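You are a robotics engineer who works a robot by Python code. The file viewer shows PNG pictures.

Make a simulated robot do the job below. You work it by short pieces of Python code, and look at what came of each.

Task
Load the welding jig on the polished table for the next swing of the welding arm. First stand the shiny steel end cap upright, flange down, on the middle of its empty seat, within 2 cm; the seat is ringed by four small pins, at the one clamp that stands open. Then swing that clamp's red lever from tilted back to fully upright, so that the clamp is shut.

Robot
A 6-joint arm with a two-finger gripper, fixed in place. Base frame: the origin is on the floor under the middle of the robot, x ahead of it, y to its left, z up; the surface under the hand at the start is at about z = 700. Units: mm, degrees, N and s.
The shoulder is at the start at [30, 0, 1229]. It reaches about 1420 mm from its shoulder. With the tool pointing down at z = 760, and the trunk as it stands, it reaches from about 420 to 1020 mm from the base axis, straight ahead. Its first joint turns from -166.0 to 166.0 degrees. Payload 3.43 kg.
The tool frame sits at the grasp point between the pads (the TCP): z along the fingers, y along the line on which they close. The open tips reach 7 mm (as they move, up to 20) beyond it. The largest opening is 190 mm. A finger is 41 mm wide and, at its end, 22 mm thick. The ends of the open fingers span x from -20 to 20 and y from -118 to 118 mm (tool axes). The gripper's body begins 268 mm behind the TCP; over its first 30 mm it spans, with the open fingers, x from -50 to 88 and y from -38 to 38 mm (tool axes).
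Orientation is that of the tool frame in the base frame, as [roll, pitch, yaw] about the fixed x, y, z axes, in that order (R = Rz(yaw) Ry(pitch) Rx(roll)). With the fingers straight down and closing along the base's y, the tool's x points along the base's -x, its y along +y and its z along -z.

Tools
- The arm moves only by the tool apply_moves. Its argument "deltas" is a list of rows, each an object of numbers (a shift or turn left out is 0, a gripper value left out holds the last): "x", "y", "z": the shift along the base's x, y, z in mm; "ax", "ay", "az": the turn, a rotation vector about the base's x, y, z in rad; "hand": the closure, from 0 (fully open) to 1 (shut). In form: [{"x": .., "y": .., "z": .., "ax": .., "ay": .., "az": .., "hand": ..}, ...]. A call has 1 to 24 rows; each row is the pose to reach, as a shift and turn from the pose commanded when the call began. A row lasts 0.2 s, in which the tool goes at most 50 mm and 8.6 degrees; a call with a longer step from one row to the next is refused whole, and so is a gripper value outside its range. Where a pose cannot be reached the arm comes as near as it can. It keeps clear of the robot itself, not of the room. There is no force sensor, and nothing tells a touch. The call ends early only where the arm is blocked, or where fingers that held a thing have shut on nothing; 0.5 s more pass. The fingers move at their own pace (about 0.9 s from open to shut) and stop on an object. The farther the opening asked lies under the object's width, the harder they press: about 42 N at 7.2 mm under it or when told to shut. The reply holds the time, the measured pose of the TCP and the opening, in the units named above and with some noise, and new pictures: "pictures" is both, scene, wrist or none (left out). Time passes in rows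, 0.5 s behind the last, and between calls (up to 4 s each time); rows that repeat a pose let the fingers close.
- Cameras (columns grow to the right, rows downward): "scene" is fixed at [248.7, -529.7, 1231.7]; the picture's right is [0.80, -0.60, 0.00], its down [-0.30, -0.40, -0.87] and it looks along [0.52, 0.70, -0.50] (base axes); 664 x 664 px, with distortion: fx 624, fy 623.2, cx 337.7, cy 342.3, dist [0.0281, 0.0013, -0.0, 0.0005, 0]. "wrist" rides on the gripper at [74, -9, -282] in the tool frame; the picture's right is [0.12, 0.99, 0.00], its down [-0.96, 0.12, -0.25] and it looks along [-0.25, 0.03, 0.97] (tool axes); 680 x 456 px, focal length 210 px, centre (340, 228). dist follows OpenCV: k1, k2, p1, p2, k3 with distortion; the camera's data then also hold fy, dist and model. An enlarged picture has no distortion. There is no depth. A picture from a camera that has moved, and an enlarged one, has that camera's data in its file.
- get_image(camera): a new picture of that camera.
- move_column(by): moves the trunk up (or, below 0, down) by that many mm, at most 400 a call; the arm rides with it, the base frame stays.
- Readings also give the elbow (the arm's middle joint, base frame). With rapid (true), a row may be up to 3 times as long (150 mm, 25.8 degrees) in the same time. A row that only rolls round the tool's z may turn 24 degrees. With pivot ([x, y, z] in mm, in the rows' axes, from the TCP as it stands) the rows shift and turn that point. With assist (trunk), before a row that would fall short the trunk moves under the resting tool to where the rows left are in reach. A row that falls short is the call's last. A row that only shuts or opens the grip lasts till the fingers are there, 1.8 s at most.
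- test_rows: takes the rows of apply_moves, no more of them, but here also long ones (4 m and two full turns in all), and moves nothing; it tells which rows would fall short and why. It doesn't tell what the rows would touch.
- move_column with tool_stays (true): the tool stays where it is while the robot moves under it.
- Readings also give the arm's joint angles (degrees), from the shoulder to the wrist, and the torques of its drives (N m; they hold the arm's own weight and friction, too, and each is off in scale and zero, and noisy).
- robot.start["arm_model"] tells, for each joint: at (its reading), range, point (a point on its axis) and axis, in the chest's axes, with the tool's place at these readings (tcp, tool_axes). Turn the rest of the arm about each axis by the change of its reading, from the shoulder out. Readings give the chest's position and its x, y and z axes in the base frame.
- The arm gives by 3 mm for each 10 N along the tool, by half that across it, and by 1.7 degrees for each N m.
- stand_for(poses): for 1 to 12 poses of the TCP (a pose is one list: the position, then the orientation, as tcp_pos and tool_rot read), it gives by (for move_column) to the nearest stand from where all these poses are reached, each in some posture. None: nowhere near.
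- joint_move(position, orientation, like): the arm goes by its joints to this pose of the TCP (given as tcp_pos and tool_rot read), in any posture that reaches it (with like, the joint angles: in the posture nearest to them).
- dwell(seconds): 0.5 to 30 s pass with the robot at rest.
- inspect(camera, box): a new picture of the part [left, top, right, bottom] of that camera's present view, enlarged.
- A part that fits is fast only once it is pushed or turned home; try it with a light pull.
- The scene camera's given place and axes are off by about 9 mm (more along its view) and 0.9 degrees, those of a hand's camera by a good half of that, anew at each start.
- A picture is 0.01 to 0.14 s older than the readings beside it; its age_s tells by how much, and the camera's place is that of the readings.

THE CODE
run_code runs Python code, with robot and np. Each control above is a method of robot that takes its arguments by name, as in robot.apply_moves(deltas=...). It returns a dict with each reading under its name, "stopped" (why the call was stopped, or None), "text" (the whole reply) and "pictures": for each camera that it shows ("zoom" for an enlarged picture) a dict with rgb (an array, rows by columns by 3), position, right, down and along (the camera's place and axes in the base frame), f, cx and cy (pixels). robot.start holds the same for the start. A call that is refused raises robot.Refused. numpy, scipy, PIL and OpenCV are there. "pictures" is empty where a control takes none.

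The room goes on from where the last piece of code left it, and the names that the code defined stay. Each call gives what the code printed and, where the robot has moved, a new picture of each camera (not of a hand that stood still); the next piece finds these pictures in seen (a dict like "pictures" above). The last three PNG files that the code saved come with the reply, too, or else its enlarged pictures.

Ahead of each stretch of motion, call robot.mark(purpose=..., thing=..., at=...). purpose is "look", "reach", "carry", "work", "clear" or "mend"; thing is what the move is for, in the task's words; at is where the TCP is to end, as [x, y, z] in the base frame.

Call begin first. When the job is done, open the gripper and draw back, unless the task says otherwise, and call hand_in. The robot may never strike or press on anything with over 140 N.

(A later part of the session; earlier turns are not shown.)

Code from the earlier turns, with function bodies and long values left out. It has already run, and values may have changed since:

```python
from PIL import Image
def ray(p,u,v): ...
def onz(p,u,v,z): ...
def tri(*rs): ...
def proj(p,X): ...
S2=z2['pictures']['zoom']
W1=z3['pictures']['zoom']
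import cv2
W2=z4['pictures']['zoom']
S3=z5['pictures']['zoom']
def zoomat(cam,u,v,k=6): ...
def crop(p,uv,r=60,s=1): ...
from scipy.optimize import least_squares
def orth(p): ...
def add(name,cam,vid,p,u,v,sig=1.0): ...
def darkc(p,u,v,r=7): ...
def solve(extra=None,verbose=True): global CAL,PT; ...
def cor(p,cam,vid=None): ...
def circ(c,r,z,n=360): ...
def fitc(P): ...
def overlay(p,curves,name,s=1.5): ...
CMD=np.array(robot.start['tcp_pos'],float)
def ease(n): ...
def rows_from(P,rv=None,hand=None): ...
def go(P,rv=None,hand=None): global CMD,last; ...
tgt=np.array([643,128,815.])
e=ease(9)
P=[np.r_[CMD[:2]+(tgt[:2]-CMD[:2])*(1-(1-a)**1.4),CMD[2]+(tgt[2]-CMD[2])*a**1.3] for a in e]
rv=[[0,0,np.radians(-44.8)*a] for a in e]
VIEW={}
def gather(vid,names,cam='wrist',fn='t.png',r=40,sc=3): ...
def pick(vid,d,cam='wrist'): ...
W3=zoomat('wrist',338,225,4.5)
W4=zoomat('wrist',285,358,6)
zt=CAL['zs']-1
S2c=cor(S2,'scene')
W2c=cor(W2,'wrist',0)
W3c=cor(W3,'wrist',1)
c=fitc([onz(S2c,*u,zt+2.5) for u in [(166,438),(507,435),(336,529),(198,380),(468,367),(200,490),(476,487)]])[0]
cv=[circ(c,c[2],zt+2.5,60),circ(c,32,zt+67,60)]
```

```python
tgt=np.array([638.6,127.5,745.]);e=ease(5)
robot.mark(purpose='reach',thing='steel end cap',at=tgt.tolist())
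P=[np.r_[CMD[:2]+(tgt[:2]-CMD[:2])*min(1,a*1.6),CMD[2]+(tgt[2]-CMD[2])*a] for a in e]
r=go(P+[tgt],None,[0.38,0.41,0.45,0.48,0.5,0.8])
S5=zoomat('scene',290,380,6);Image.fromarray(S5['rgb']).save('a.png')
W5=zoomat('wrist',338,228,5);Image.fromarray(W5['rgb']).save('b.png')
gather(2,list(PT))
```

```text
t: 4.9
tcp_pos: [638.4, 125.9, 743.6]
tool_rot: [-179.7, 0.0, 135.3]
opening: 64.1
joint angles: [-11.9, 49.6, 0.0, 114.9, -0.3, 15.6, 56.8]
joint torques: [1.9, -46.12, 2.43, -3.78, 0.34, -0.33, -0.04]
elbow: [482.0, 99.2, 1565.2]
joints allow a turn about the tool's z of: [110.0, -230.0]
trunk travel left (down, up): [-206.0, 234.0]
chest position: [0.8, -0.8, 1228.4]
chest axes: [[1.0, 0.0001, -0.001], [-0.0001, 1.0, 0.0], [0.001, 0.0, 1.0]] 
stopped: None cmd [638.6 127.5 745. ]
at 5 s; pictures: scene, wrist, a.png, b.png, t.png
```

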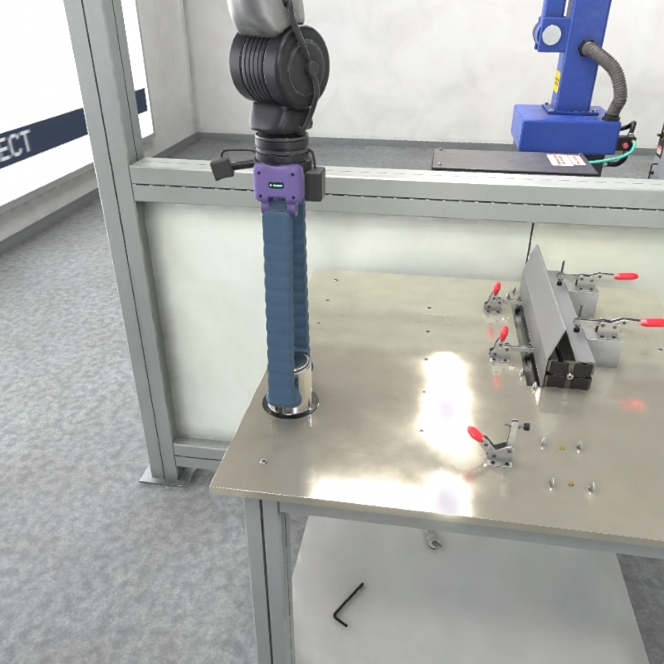

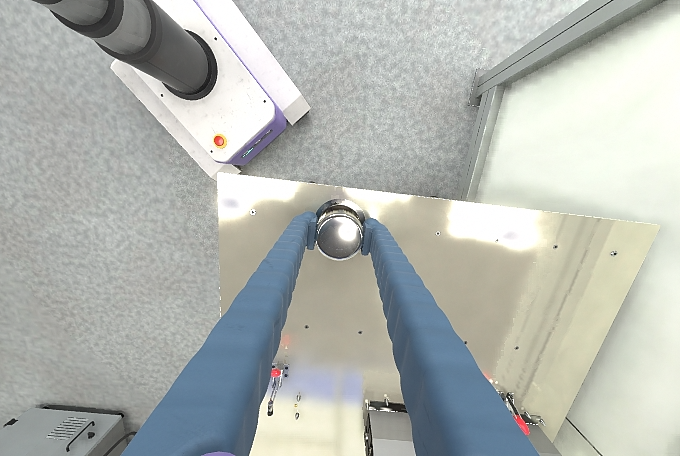

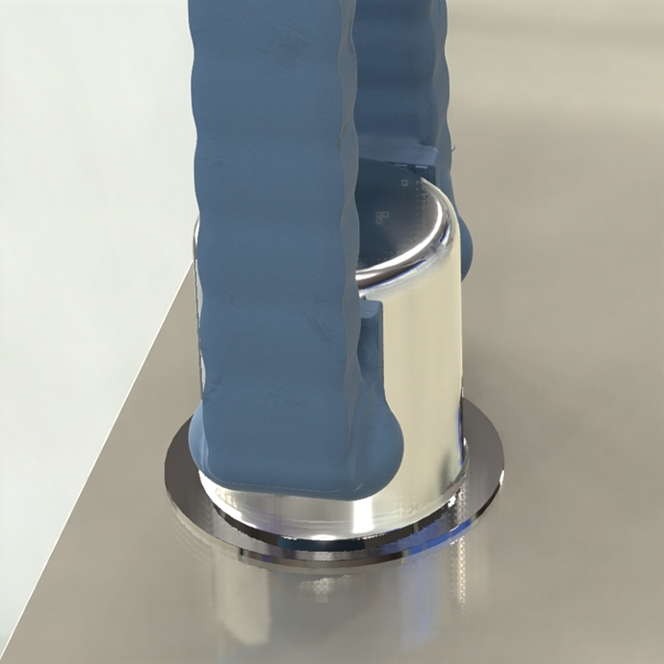

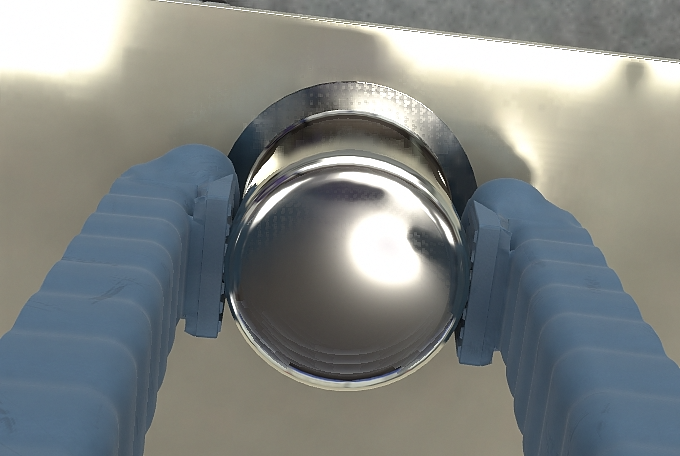

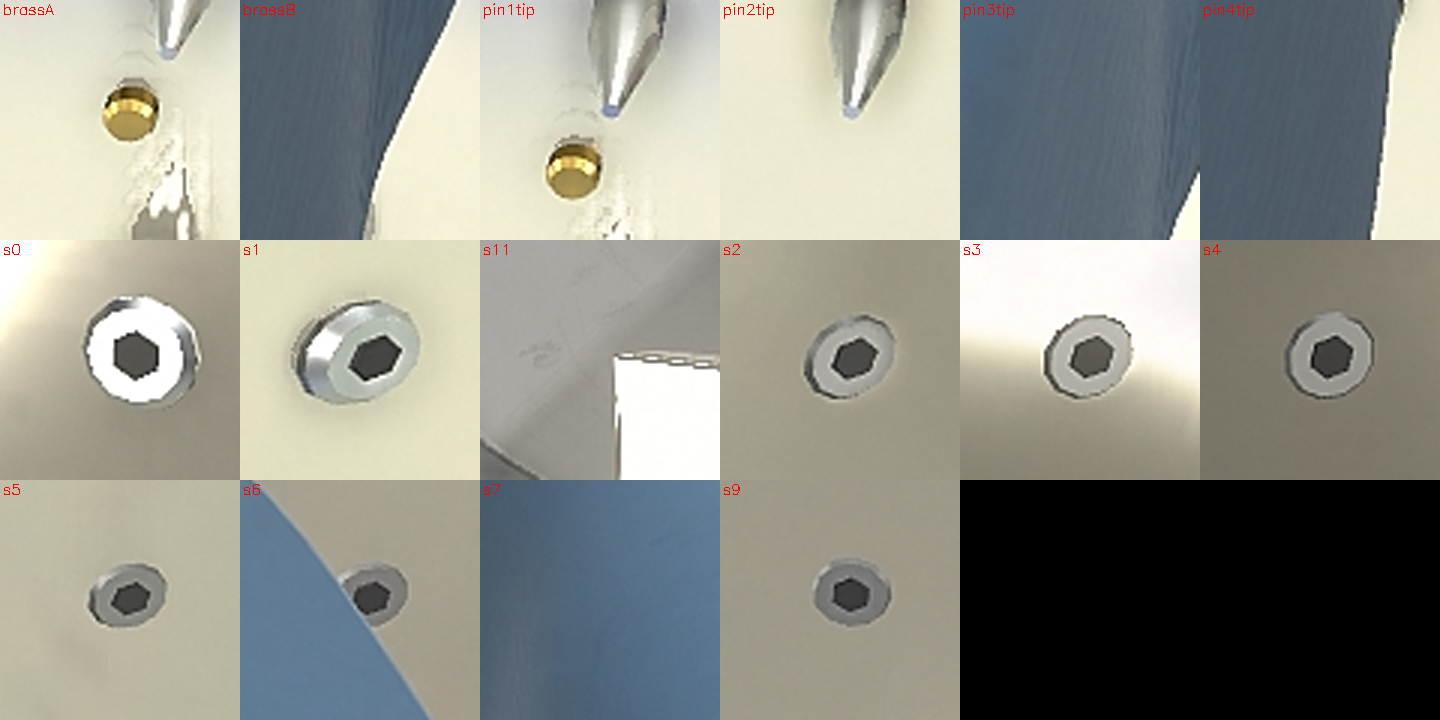

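```python
GR=last
pick(2,{'brassA':(130,116,1.2),'pin1tip':(611,111,1),'pin2tip':(851,112,1),'s0':(136,355),'s1':(375,358),'s11':(615,357,2),'s2':(855,357),'s3':(1092,357),'s4':(1332,356),'s5':(131,599),'s6':(372,598),'s9':(851,595)})
solve()
def frame():
    global SEAT,U,V,zt
    pins=np.array([PT[f'pin{i}tip'] for i in (1,2,3,4)]);SEAT=pins.mean(0);zt=CAL['zs']-1;SEAT[2]=zt
    V=PT['s5']-PT['s9'];V[2]=0;V/=np.linalg.norm(V);U=np.array([V[1],-V[0],0])
    print('seat',SEAT,np.linalg.norm((pins-SEAT)[:,:2],axis=1),'yaw',np.degrees(np.arctan2(U[1],U[0])))
frame()
def loc(X): d=np.array(X)-SEAT;return np.array([d@U,d@V,d[2]])
def glob(u,v,h): return SEAT+U*u+V*v+np.array([0,0,h])
def onv(p,a,b,v=0):
    o,d=ray(p,a,b);t=(v-(o-SEAT)@V)/(d@V);return loc(o+t*d)
S3c=cor(S3,'scene');W4c=cor(W4,'wrist',1);W1c=cor(W1,'wrist',0)
for n,(a,b,v) in {'rubberface':(543,211,0),'armtop':(432,160,0),'redtip':(68,212,0),'pivot':(266,435,-8),'armpivot':(385,398,-8),'rivet':(204,350,-6),'redmid':(125,270,0)}.items(): print(n,onv(S3c,a,b,v))
x,e_=tri(ray(S3c,70,215),ray(W4c,329,112.5),ray(W1c,420,157));print('redtip',loc(x),e_)
S5c=cor(S5,'scene');W5c=cor(W5,'wrist',2)
print(fitc([onz(S5c,*u,zt+2.5) for u in [(165,470),(504,465),(336,560),(190,420),(464,397),(200,524),(476,515)]]))
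print(fitc([onz(W5c,*u,zt+2.5) for u in [(228,155),(260,113),(300,90),(350,81),(400,90),(440,117),(476,180)]]))
print(fitc([onz(W5c,*u,zt+68) for u in [(226,270),(345,390),(260,355),(430,355),(467,280)]]))
```

```text
cost 8.578107847883235 scene [-1.59 -1.1  -4.06  0.39 -0.56 -0.7 ] wrist [-0.26 -2.56 -0.04  0.35  0.12  0.17] +- [1.15 1.38 3.01 0.11 0.11 0.22] zs 700.0755463625811 3.4066887174108653
brassA [ 878.2 -172.5  700.5] [2.5 2.8 3.4]
brassB [ 827.5 -223.7  700.6] [2.5 2.8 3.4]
pin1tip [ 864.6 -152.6  711. ] [2.4 2.7 3.4]
pin2tip [ 897.9 -185.7  710.7] [2.6 2.9 3.4]
pin3tip [ 807.9 -210.3  711. ] [2.4 2.8 3.4]
pin4tip [ 841.1 -243.2  710.8] [2.6 2.9 3.4]
s0 [538.4  33.3 701.3] [1.3 1.5 3.4]
s1 [954.3 453.6 701.5] [2.4 2.4 3.5]
s11 [461.5  32.8 699.4] [1.3 1.5 3.4]
s2 [884.3 383.  700.1] [2.  2.  3.4]
s3 [815.5 313.3 700.1] [1.8 1.8 3.4]
s4 [746.5 243.7 700.1] [1.5 1.5 3.4]
s5 [1026.2  242.6  700.1] [2.5 2.5 3.4]
s6 [957.3 173.  700.1] [2.3 2.3 3.4]
s7 [888.5 103.3 700. ] [2.1 2.1 3.4]
s9 [750.5 -36.2 700.1] [1.8 2.  3.4]
[]
seat [ 852.9 -198.   699.1] [46.9 46.6 46.6 46.8] yaw -44.68147377428132
rubberface [-53.6  -0.   55.7]
armtop [-72.2   0.   63.7]
redtip [-128.1   -0.    46.4]
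pivot [-92.2  -8.   10.8]
armpivot [-74.4  -8.   21. ]
rivet [-104.    -6.    25.5]
redmid [-117.7   -0.    35.7]
redtip [-127.7    1.    44.7] [0.3, 1.6, 1.4]
(array([638.5, 127. ,  41.7]), np.float64(0.48419408205147363))
(array([637.8, 127.9,  41.7]), np.float64(0.2833815923189391))
(array([638.9, 126.6,  30.9]), np.float64(0.33483784895351576))
at 5 s; pictures: none, as the robot has not moved
```

```python
A=CMD.copy();B=np.array([853.4,-198,770.])
n=21;t=np.arange(1,n+1)/n
sm=lambda x:(lambda y:y*y*(3-2*y))(np.clip(x,0,1))
h=sm((t-0.06)/0.68);z=A[2]+(852-A[2])*sm(t/0.34)+(B[2]-852)*sm((t-0.62)/0.38)
P=np.c_[A[0]+(B[0]-A[0])*h,A[1]+(B[1]-A[1])*h,z]
print(np.c_[[loc(p)-[0,0,46] for p in P],np.linalg.norm(np.diff(np.vstack([A,P]),axis=0),axis=1)])
robot.mark(purpose='carry',thing='steel end cap',at=[853.4,-198,745])
r=go(list(P))
S6=zoomat('scene',565,450,6);Image.fromarray(S6['rgb']).resize((1328,1328),Image.LANCZOS).save('a.png')
W6=zoomat('wrist',338,215,5);Image.fromarray(W6['rgb']).resize((1360,912),Image.LANCZOS).save('b.png')
gather(3,list(PT))
```

```text
[[-381.2   80.7    5.6    5.7]
 [-378.2   80.1   20.4   15.1]
 [-365.6   77.5   40.7   24.1]
 [-344.5   73.    63.    31.1]
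 [-316.4   67.1   83.9   35.4]
 [-283.    60.    99.6   37.6]
 [-245.8   52.2  106.8   38.7]
 [-206.4   43.9  106.9   40.2]
 [-166.4   35.5  106.9   40.9]
 [-127.3   27.3  106.9   39.9]
 [ -90.8   19.6  106.9   37.4]
 [ -58.3   12.7  106.9   33.2]
 [ -31.5    7.1  106.9   27.4]
 [ -12.     2.9  103.5   20.3]
 [  -1.2    0.7   94.3   14.4]
 [   0.4    0.3   81.2   13.2]
 [   0.4    0.3   66.1   15.1]
 [   0.4    0.3   51.    15.1]
 [   0.4    0.3   37.8   13.2]
 [   0.4    0.3   28.5    9.3]
 [   0.4    0.3   24.9    3.5]]
t: 9.5
tcp_pos: [853.6, -200.0, 770.0]
tool_rot: [-179.7, 0.0, 135.3]
opening: 64.1
joint angles: [13.5, 60.6, 0.0, 76.0, -0.2, 43.5, 31.3]
joint torques: [2.65, -56.35, 2.67, -8.45, 0.37, -0.39, -0.05]
elbow: [532.0, -118.9, 1472.0]
joints allow a turn about the tool's z of: [140.0, -200.0]
trunk travel left (down, up): [-206.0, 234.0]
chest position: [1.0, -0.8, 1228.4]
chest axes: [[1.0, 0.0, -0.0012], [0.0, 1.0, 0.0001], [0.0012, -0.0001, 1.0]] 
stopped: None cmd [ 853.4 -198.   770. ]
at 9 s; pictures: scene, wrist, a.png, b.png, t.png
```

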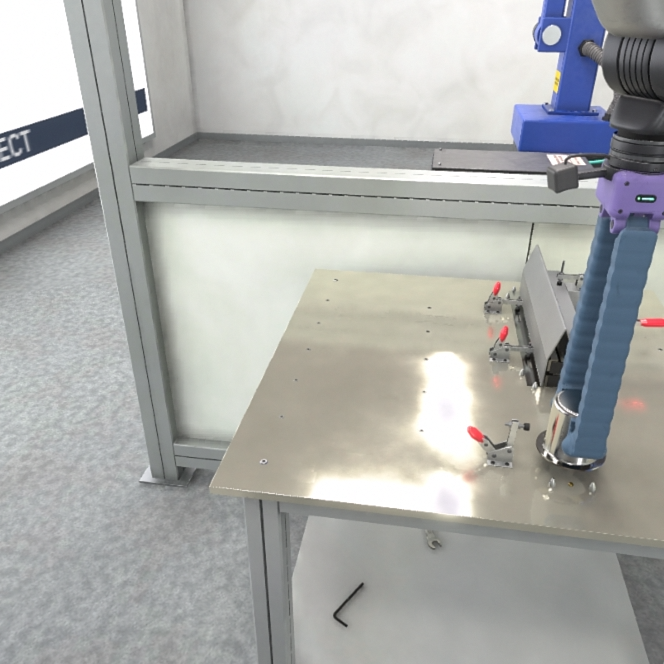

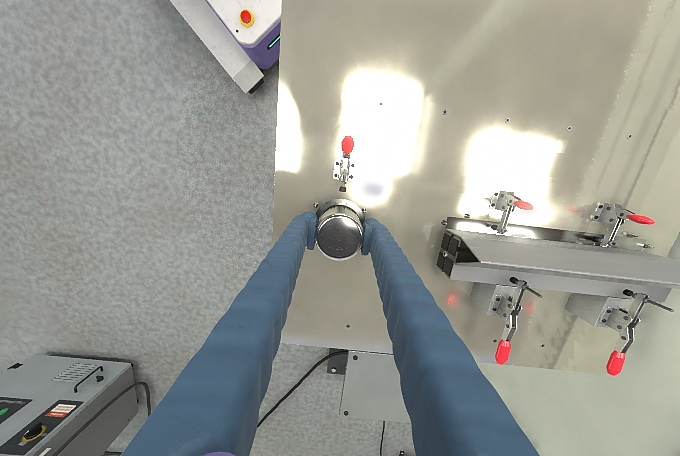

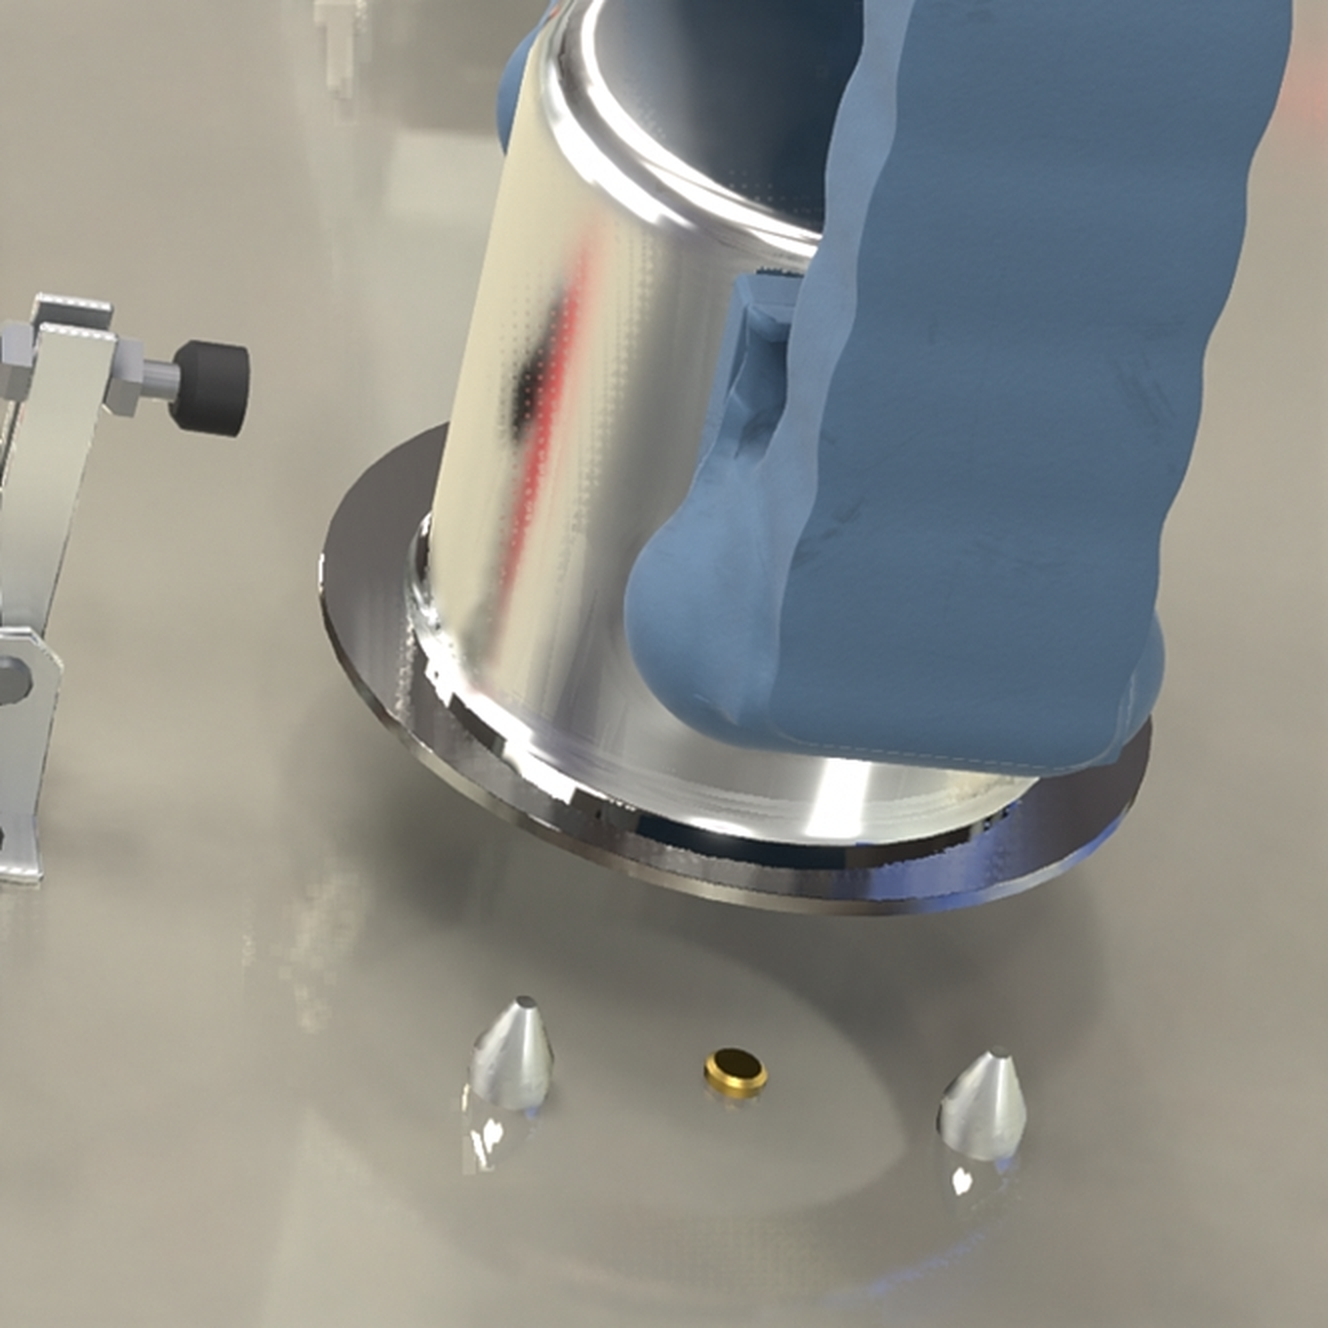

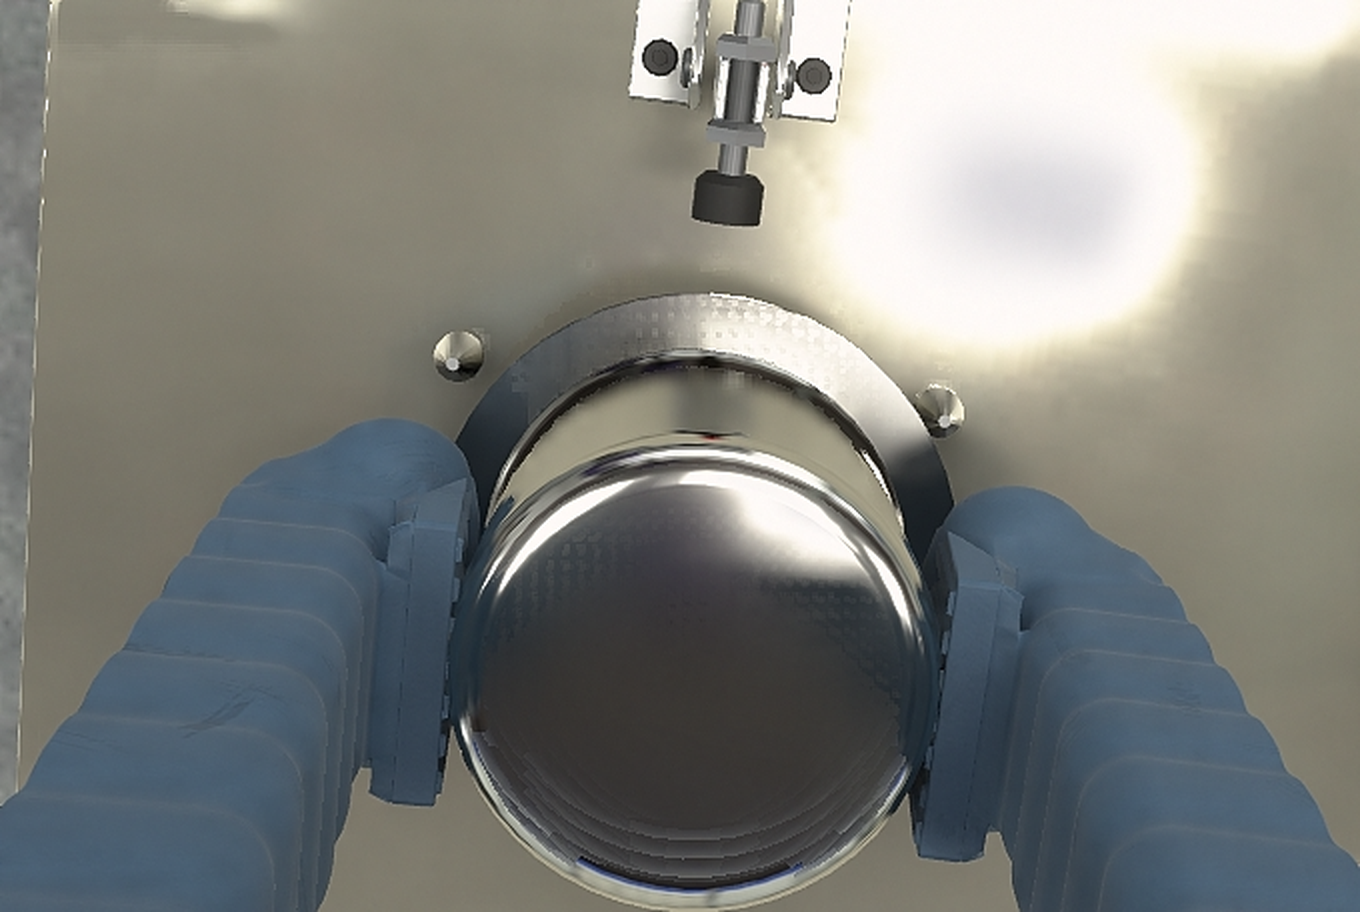

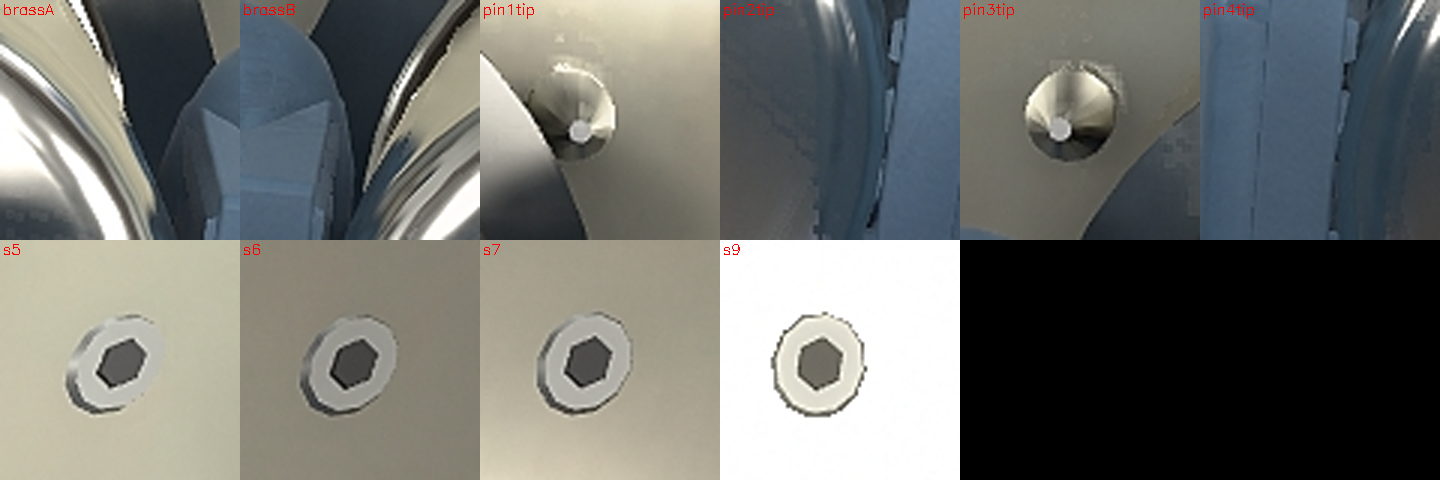

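```python
pick(3,{'pin1tip':(580,132),'pin3tip':(1060,128),'s5':(121,363),'s6':(354,364),'s7':(588,362),'s9':(820,363)})
h2=lambda a,b:((a+.5)/2-.5,(b+.5)/2-.5)
add('pin3tip','scene',3,S6,*h2(525,1002),0.8);add('pin4tip','scene',3,S6,*h2(999,1052),0.8)
solve();frame()
S6c=cor(S6,'scene');W6c=cor(W6,'wrist',3)
wp=[h2(*u) for u in [(456,441),(500,377),(560,330),(630,301),(705,292),(780,306),(850,344),(900,394),(951,490)]]
sp_top=[h2(*u) for u in [(445,423),(380,460),(335,517),(700,881),(870,901),(1000,884),(1151,730)]]
sp_bot=[h2(*u) for u in [(400,745),(500,818),(600,864),(700,896),(870,916),(1000,899),(1100,846)]]
def fitfl(q):
    r=[np.linalg.norm(onz(W6c,*u,q[2])[:2]-q[:2])-q[3] for u in wp]
    r+=[np.linalg.norm(onz(S6c,*u,q[2])[:2]-q[:2])-q[3] for u in sp_top]
    r+=[np.linalg.norm(onz(S6c,*u,q[2]-q[4])[:2]-q[:2])-q[3] for u in sp_bot]
    return r
s=least_squares(fitfl,[853,-198,727,41.7,2]);print(s.x,s.fun,loc(s.x[:3]))
overlay(W6c,[circ(s.x,s.x[3],s.x[2],90)],'b.png',2)
W7=zoomat('wrist',346,164,6);Image.fromarray(W7['rgb']).resize((1360,912),Image.LANCZOS).save('a.png')
S7=zoomat('scene',510,340,9);Image.fromarray(S7['rgb']).save('c.png')
```

```text
cost 10.71008206081112 scene [-3.87 -0.98 -7.34  0.35 -0.34 -0.6 ] wrist [-0.07 -2.5   0.15  0.27 -0.01  0.4 ] +- [1.03 1.28 3.01 0.08 0.06 0.1 ] zs 699.3658202414226 3.1566458152783046
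brassA [ 877.9 -175.5  700. ] [1.4 1.3 3.2]
brassB [ 826.9 -226.5  700.1] [1.3 1.3 3.2]
pin1tip [ 864.7 -155.7  710.2] [1.3 1.3 3.2]
pin2tip [ 897.6 -188.7  710.3] [1.5 1.4 3.2]
pin3tip [ 807.3 -213.   710.3] [1.3 1.3 3.2]
pin4tip [ 840.4 -246.2  710.3] [1.4 1.3 3.2]
s0 [538.1  32.7 700.5] [1.  1.1 3.1]
s1 [956.7 451.9 700.7] [1.5 1.6 3.2]
s11 [461.   32.6 698.6] [1.  1.1 3.2]
s2 [886.2 381.4 699.4] [1.3 1.4 3.2]
s3 [817.  312.  699.3] [1.2 1.3 3.2]
s4 [747.6 242.5 699.4] [1.1 1.2 3.2]
s5 [1028.   240.2  699.4] [1.5 1.5 3.2]
s6 [958.7 170.7 699.4] [1.4 1.3 3.2]
s7 [889.3 101.1 699.4] [1.3 1.2 3.2]
s9 [750.4 -38.1 699.4] [1.1 1.2 3.1]
[]
seat [ 852.5 -200.9  698.4] [46.9 46.7 46.8 46.9] yaw -44.928205082294284
[ 854.4 -199.9  727.    41.9    1.9] [-0.1 -0.1 -0.1  0.1  0.4  0.3  0.  -0.3  0.1 -0.  -0.2 -0.2 -0.  -0.1
 -0.1  0.1  0.2  0.1 -0.2 -0.1 -0.1  0.1  0.1] [ 0.6  2.  28.6]
at 9 s; pictures: b.png, a.png, c.png
```

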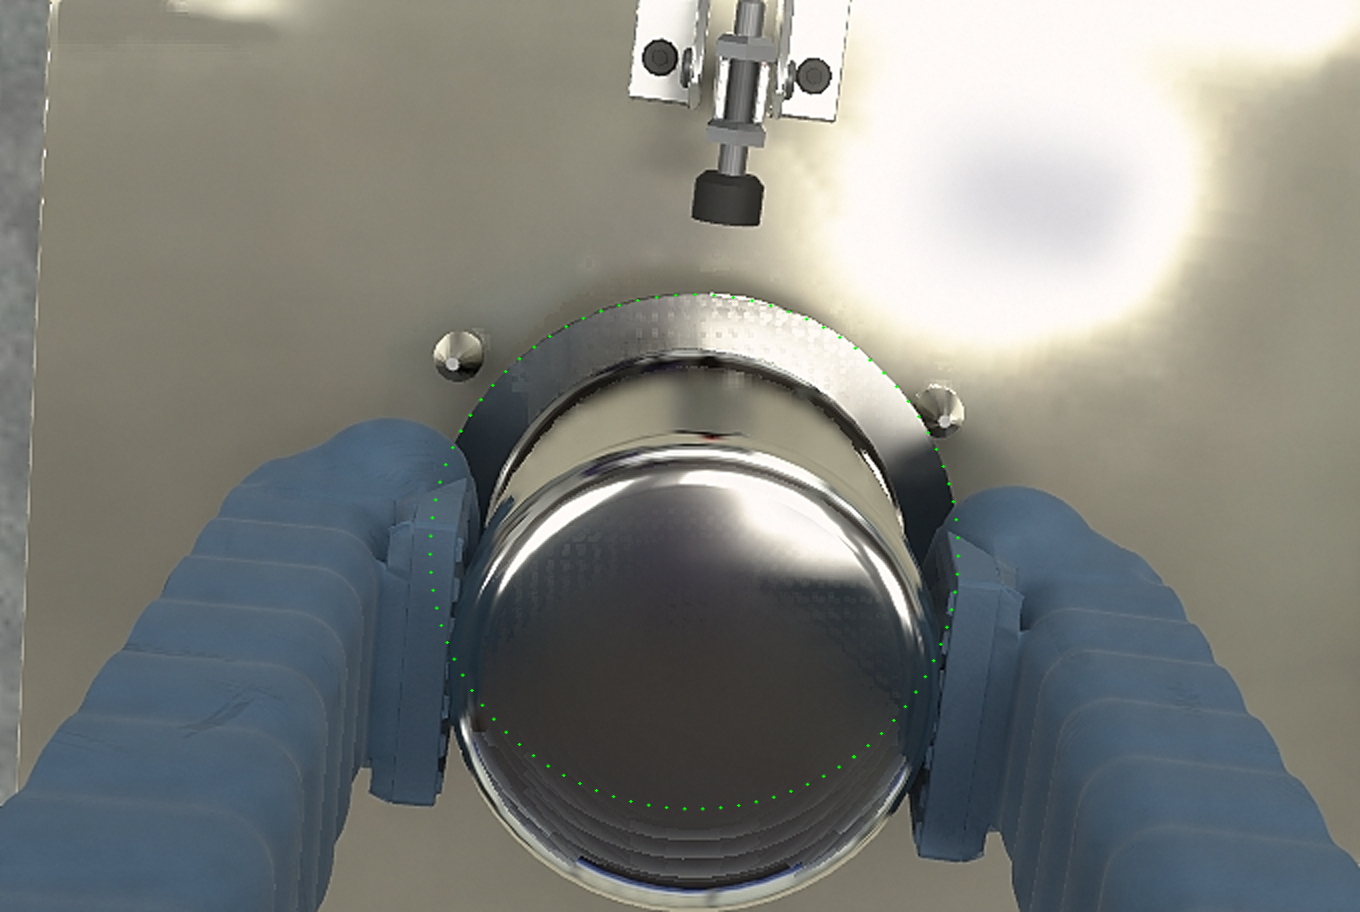

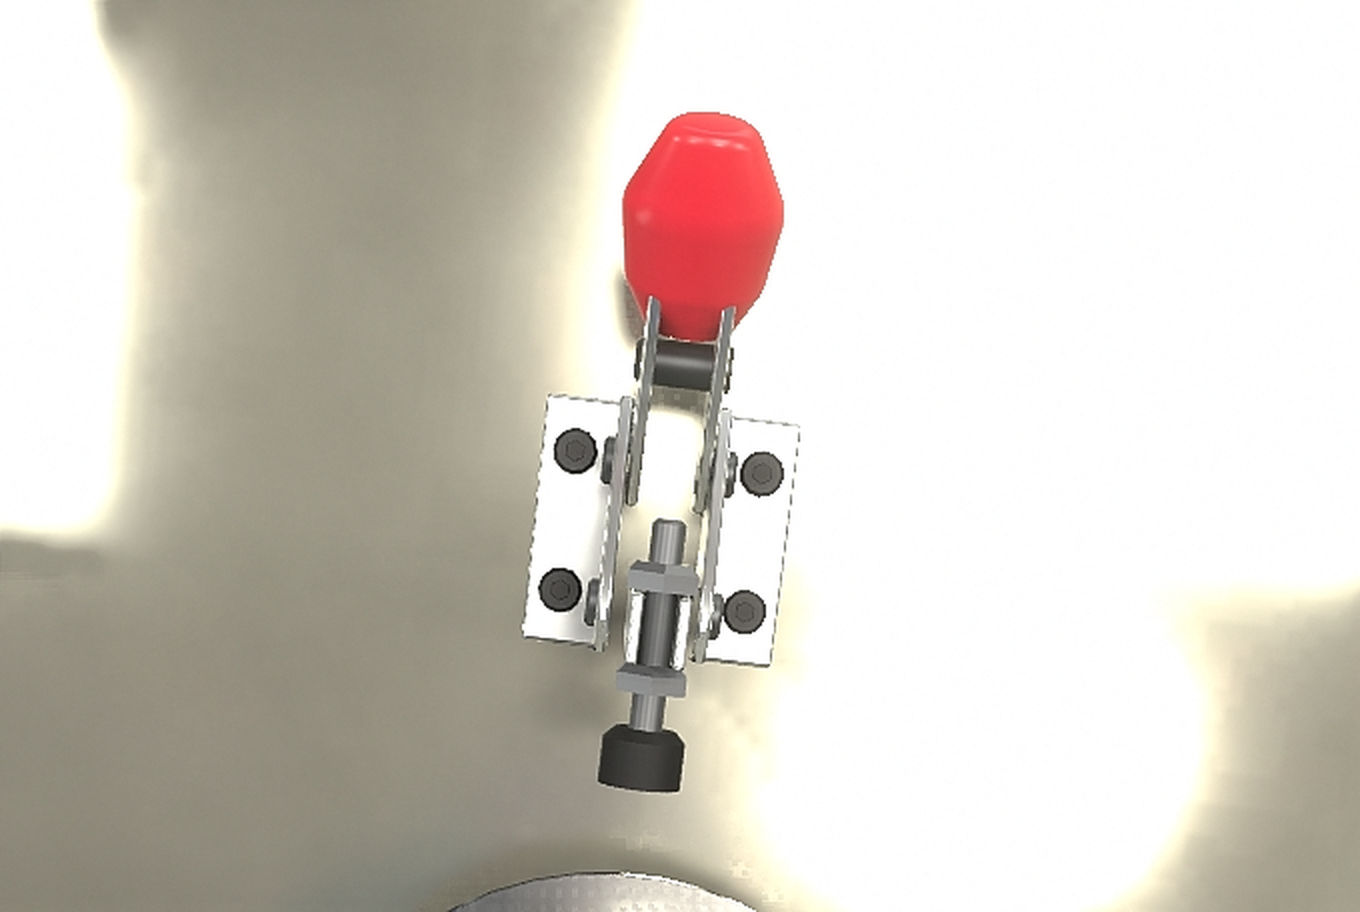

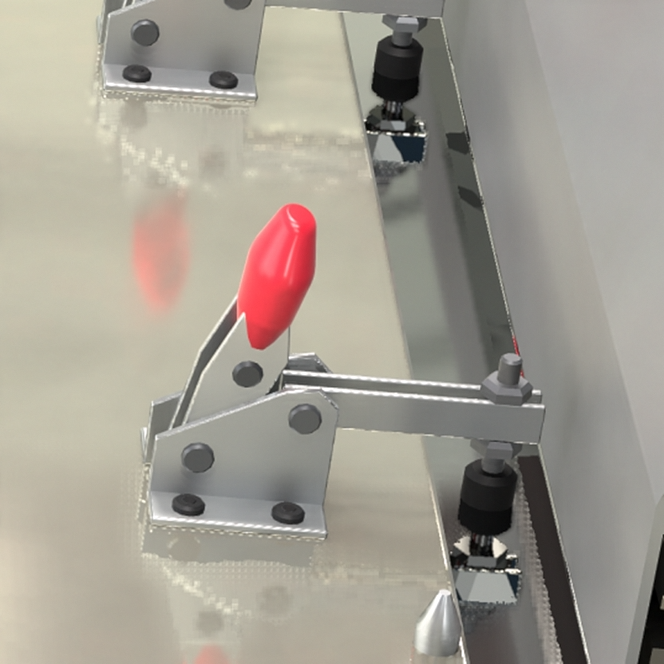

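```python
A=CMD.copy();B=A+[-1.9,-1.0,-26.2]
robot.mark(purpose='carry',thing='steel end cap',at=B.tolist())
P=[np.r_[A[:2]+(B-A)[:2]*a,A[2]+(B-A)[2]*b] for a,b in [(0.6,.15),(1,.4),(1,.65),(1,.85),(1,1)]]
r=go(P)
S8=zoomat('scene',565,460,6);Image.fromarray(S8['rgb']).resize((1328,1328),Image.LANCZOS).save('a.png')
W8=zoomat('wrist',338,215,5);Image.fromarray(W8['rgb']).resize((1360,912),Image.LANCZOS).save('b.png')
S3c=cor(S3,'scene');W7c=cor(W7,'wrist',3);S7c=cor(S7,'scene')
for n,a,b in [('screwback',(255,486),(576,450)),('screwfront',(366,497),(560,590)),('pivot',(266,436),(604,460)),('armpivot',(385,399),(587,603)),('rivet',(204,351),(636,361)),('redtip',(68,218),(711,125)),('rubber',(543,211),(639,789))]:
    x,e_=tri(ray(S3c,*a),ray(W7c,*h2(*b)));print(n,loc(x),e_)
print('red width',loc(onz(W7c,*h2(623,203),zt+37)),loc(onz(W7c,*h2(784,212),zt+37)))
a=loc(onz(S7c,188,503,zt+3));b=loc(onz(S7c,288,511,zt+3));print('shut clamp screws',a,b)
for n,(u,v,dv) in {'pivot':(197,458,4),'armpivot':(305,418,4),'rivet':(247,374,6),'tip':(298,212,12.5),'back':(242,262,12.5),'rubber':(486,522,12.5)}.items(): print(n,onv(S7c,u,v,a[1]+dv)-[a[0],0,0])
```

```text
t: 10.7
tcp_pos: [851.3, -199.4, 745.1]
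tool_rot: [-179.7, 0.0, 135.3]
opening: 64.1
joint angles: [13.6, 62.3, 0.0, 76.1, -0.2, 41.6, 31.2]
joint torques: [2.54, -55.91, 2.76, -8.22, 0.17, -0.24, -0.28]
elbow: [541.4, -123.4, 1453.1]
joints allow a turn about the tool's z of: [140.0, -200.0]
trunk travel left (down, up): [-206.0, 234.0]
chest position: [1.2, -0.8, 1228.4]
chest axes: [[1.0, 0.0, -0.0013], [0.0, 1.0, 0.0001], [0.0013, -0.0001, 1.0]] 
stopped: None cmd [ 851.5 -199.   743.8]
screwback [-93.7 -12.4   3.6] [0.0, 0.0]
screwfront [-75.6 -12.4   3.7] [0.1, 0.1]
pivot [-92.6  -8.4  11.1] [0.1, 0.1]
armpivot [-74.5  -8.5  21.3] [0.2, 0.2]
rivet [-104.1   -5.7   25.3] [0.2, 0.2]
redtip [-128.5   -0.3   45.7] [0.1, 0.1]
rubber [-54.    0.2  56. ] [0.2, 0.2]
red width [-120.2   -9.4   37. ] [-121.5    9.6   37. ]
shut clamp screws [-76.  254.6   3. ] [-57.9 254.7   3. ]
pivot [  0.9 258.6  10.4]
armpivot [ 19.  258.6  20.7]
rivet [  7.8 260.6  27.8]
tip [ 13.3 267.1  58.6]
back [  4.8 267.1  47.5]
rubber [ 55.9 267.1  -3. ]
at 11 s; pictures: scene, wrist, a.png, b.png
```

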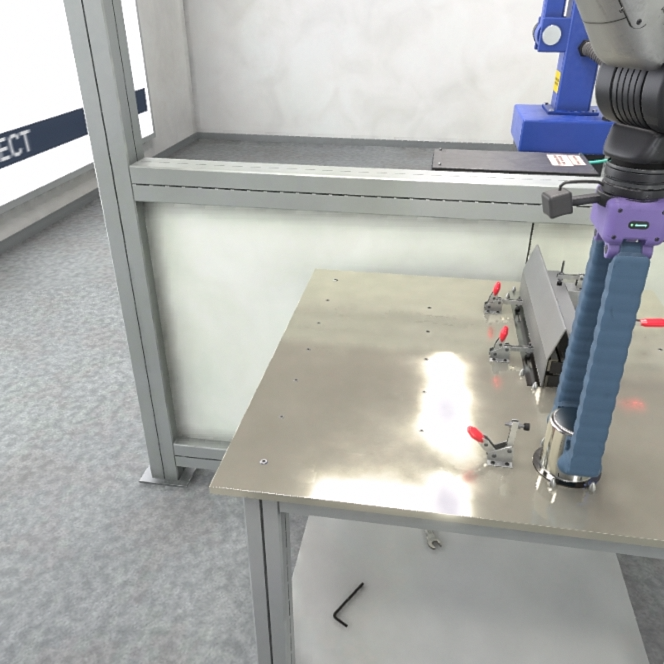

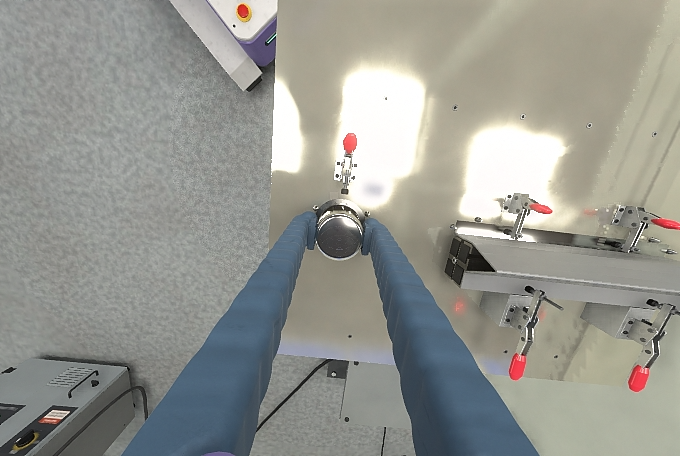

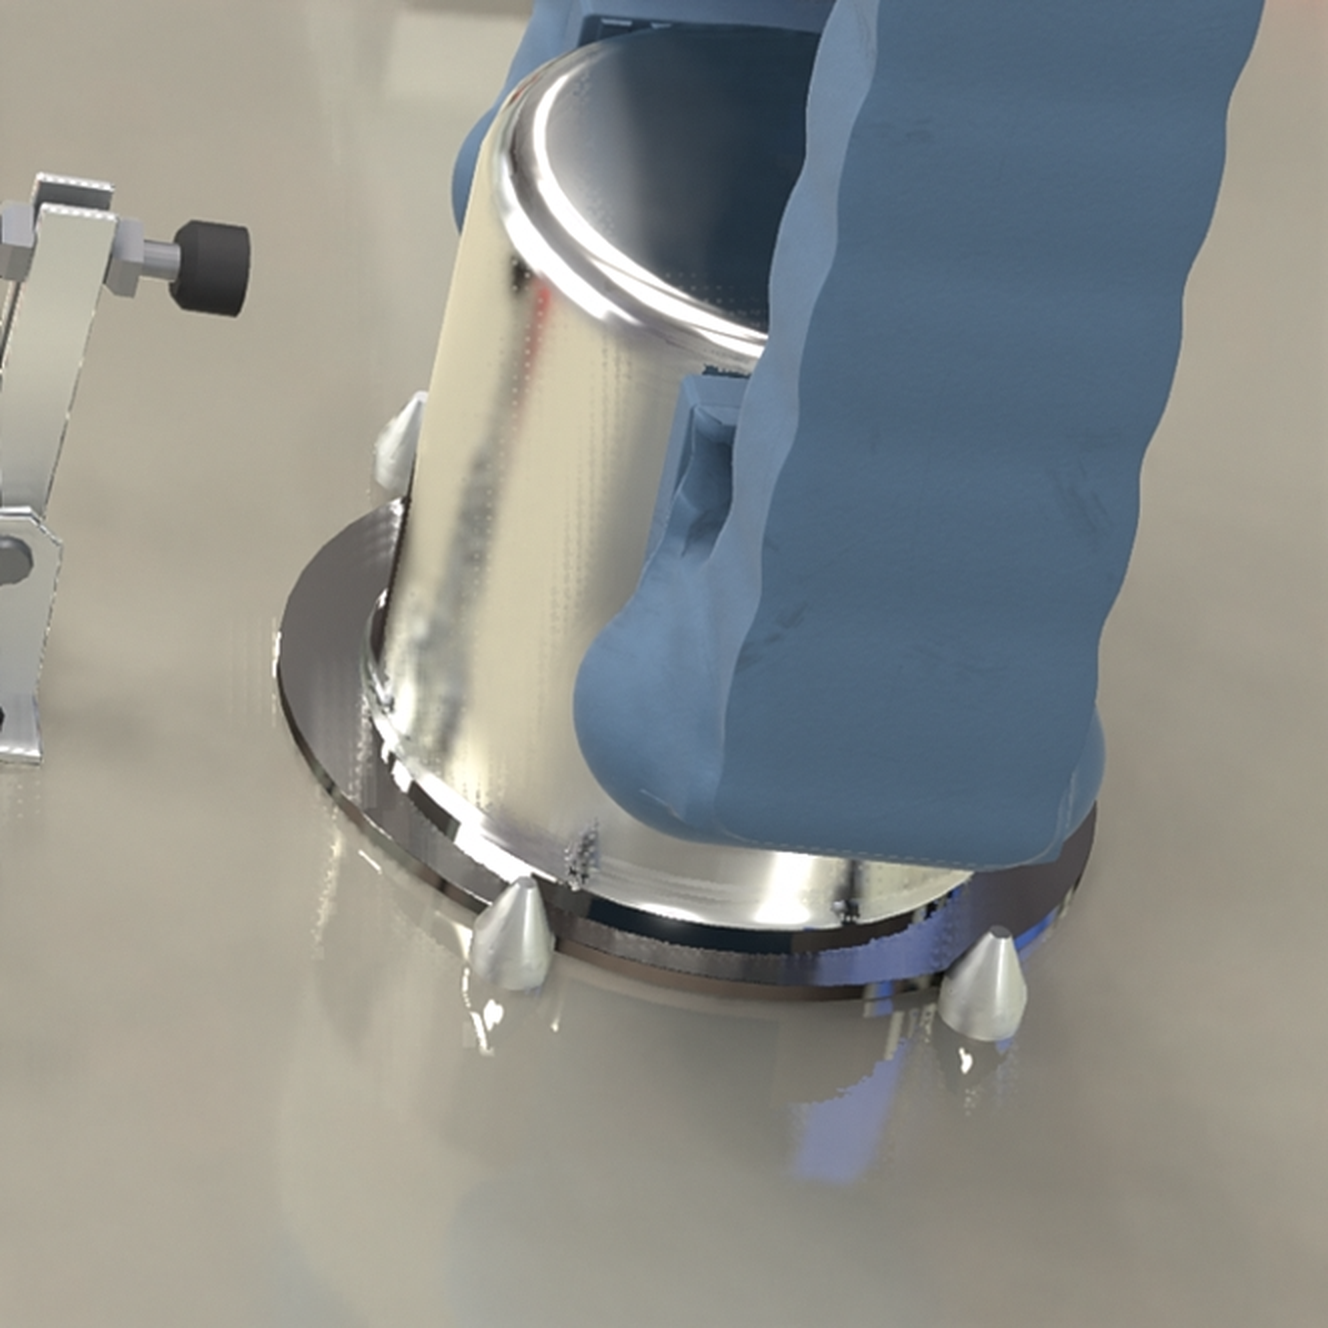

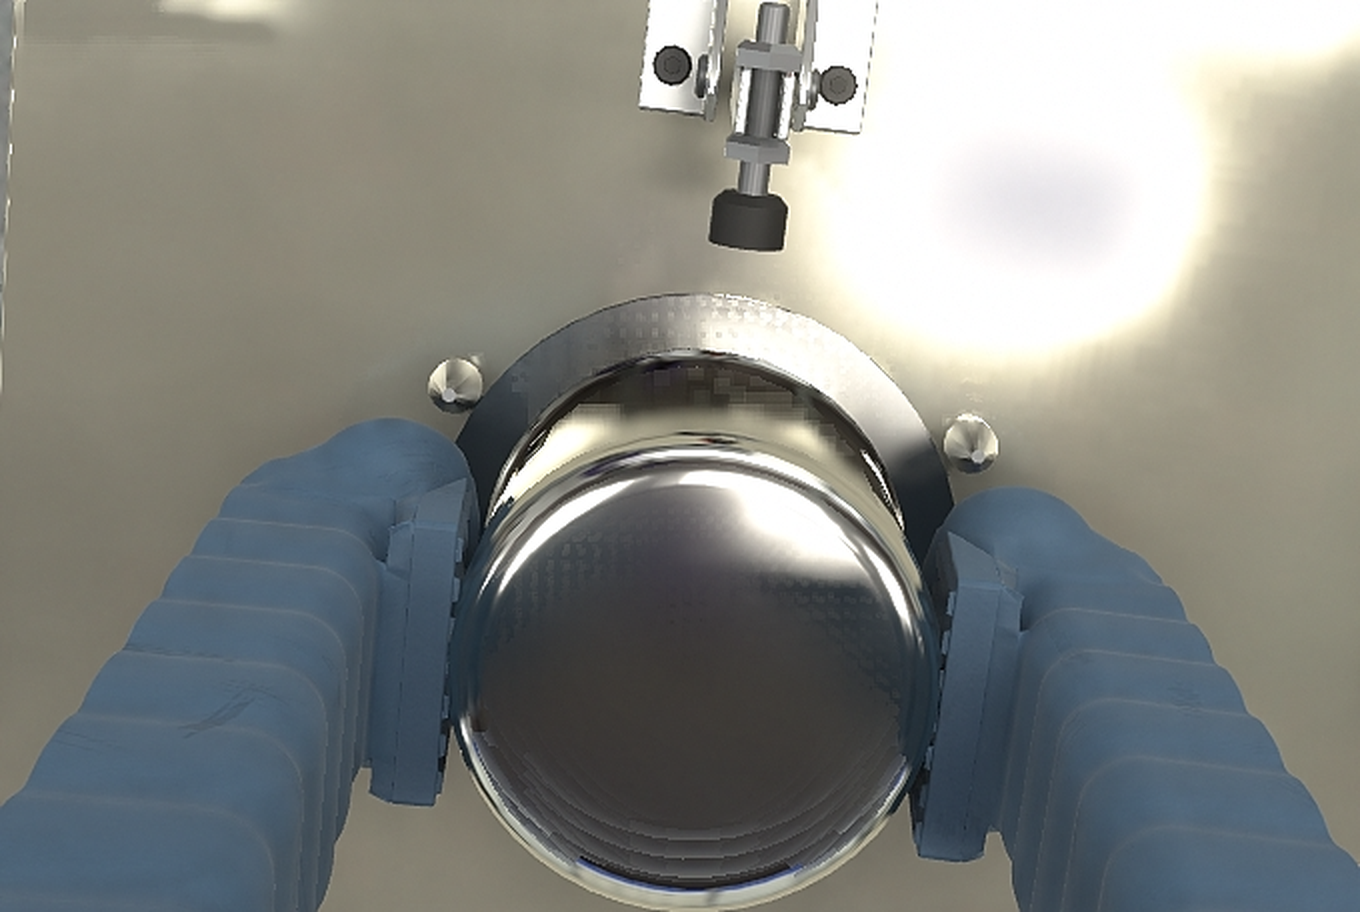

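```python
add('pin3tip','wrist',4,W8,*h2(448,395),0.8);add('pin1tip','wrist',4,W8,*h2(977,456),0.8)
solve(verbose=False);frame()
S6c=cor(S8,'scene');W6c=cor(W8,'wrist',4)
sp_top=[h2(*u) for u in [(400,499),(335,538),(292,592),(700,977),(800,985),(900,980),(1096,820)]]
sp_bot=[h2(*u) for u in [(330,797),(400,864),(600,970),(700,992),(800,1000)]]
s=least_squares(fitfl,[853,-198,702,41.7,2]);print(s.x,s.fun,loc(s.x[:3]))
print(loc(last['tcp_pos']),loc(CMD))
```

```text
seat [ 852.4 -200.9  698.4] [46.9 46.7 46.8 46.9] yaw -44.929549854878886
[ 852.1 -200.9  701.3   41.9    2. ] [-0.1 -0.  -0.1  0.1  0.4  0.3  0.  -0.3  0.1 -0.1 -0.2 -0.1  0.  -0.3
  0.   0.3 -0.  -0.1  0.3 -0.  -0.2] [-0.3 -0.3  2.9]
[-1.8  0.2 46.7] [-2.   0.7 45.4]
at 11 s; pictures: none, as the robot has not moved
```

```python
A=CMD.copy()
robot.mark(purpose='clear',thing='steel end cap',at=A.tolist())
r=go([A],None,[0.54])
B=glob(-122.5,1.0,45.0)
robot.mark(purpose='reach',thing="clamp's red lever",at=B.tolist())
e=ease(8)
r=go([A+(B-A)*a for a in e],None,[0.54,0.54,0.54,0.54,0.57,0.64,0.72,0.78])
S9=zoomat('scene',510,445,5);Image.fromarray(S9['rgb']).save('a.png')
W9=zoomat('wrist',338,250,4);Image.fromarray(W9['rgb']).resize((1360,912),Image.LANCZOS).save('b.png')
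print(loc(last['tcp_pos']))
```

```text
t: 11.3
tcp_pos: [851.2, -199.6, 743.8]
tool_rot: [-179.7, -0.1, 135.3]
opening: 87.4
joint angles: [13.6, 62.4, 0.0, 75.9, -0.2, 41.8, 31.2]
joint torques: [2.79, -55.11, 2.65, -7.44, 0.23, -0.23, -0.1]
elbow: [540.8, -123.5, 1453.7]
joints allow a turn about the tool's z of: [140.0, -200.0]
trunk travel left (down, up): [-206.0, 234.0]
chest position: [0.9, -0.7, 1228.4]
chest axes: [[1.0, 0.0, -0.0011], [0.0, 1.0, 0.0], [0.0011, 0.0, 1.0]] 
stopped: None cmd [ 851.5 -199.   743.8]
t: 13.4
tcp_pos: [765.7, -113.9, 743.8]
tool_rot: [-179.9, 0.2, 135.3]
opening: 41.0
joint angles: [8.7, 55.4, 0.0, 95.5, -0.5, 28.9, 36.4]
joint torques: [2.4, -49.92, 1.78, -5.98, 0.31, -0.29, -0.27]
elbow: [519.8, -73.4, 1517.1]
joints allow a turn about the tool's z of: [130.0, -210.0]
trunk travel left (down, up): [-206.0, 234.0]
chest position: [1.0, -0.8, 1228.4]
chest axes: [[1.0, 0.0, -0.0012], [0.0, 1.0, 0.0001], [0.0012, -0.0001, 1.0]] 
stopped: None cmd [ 766.4 -113.7  743.4]
[-122.8    0.3   45.4]
at 13 s; pictures: scene, wrist, a.png, b.png
```

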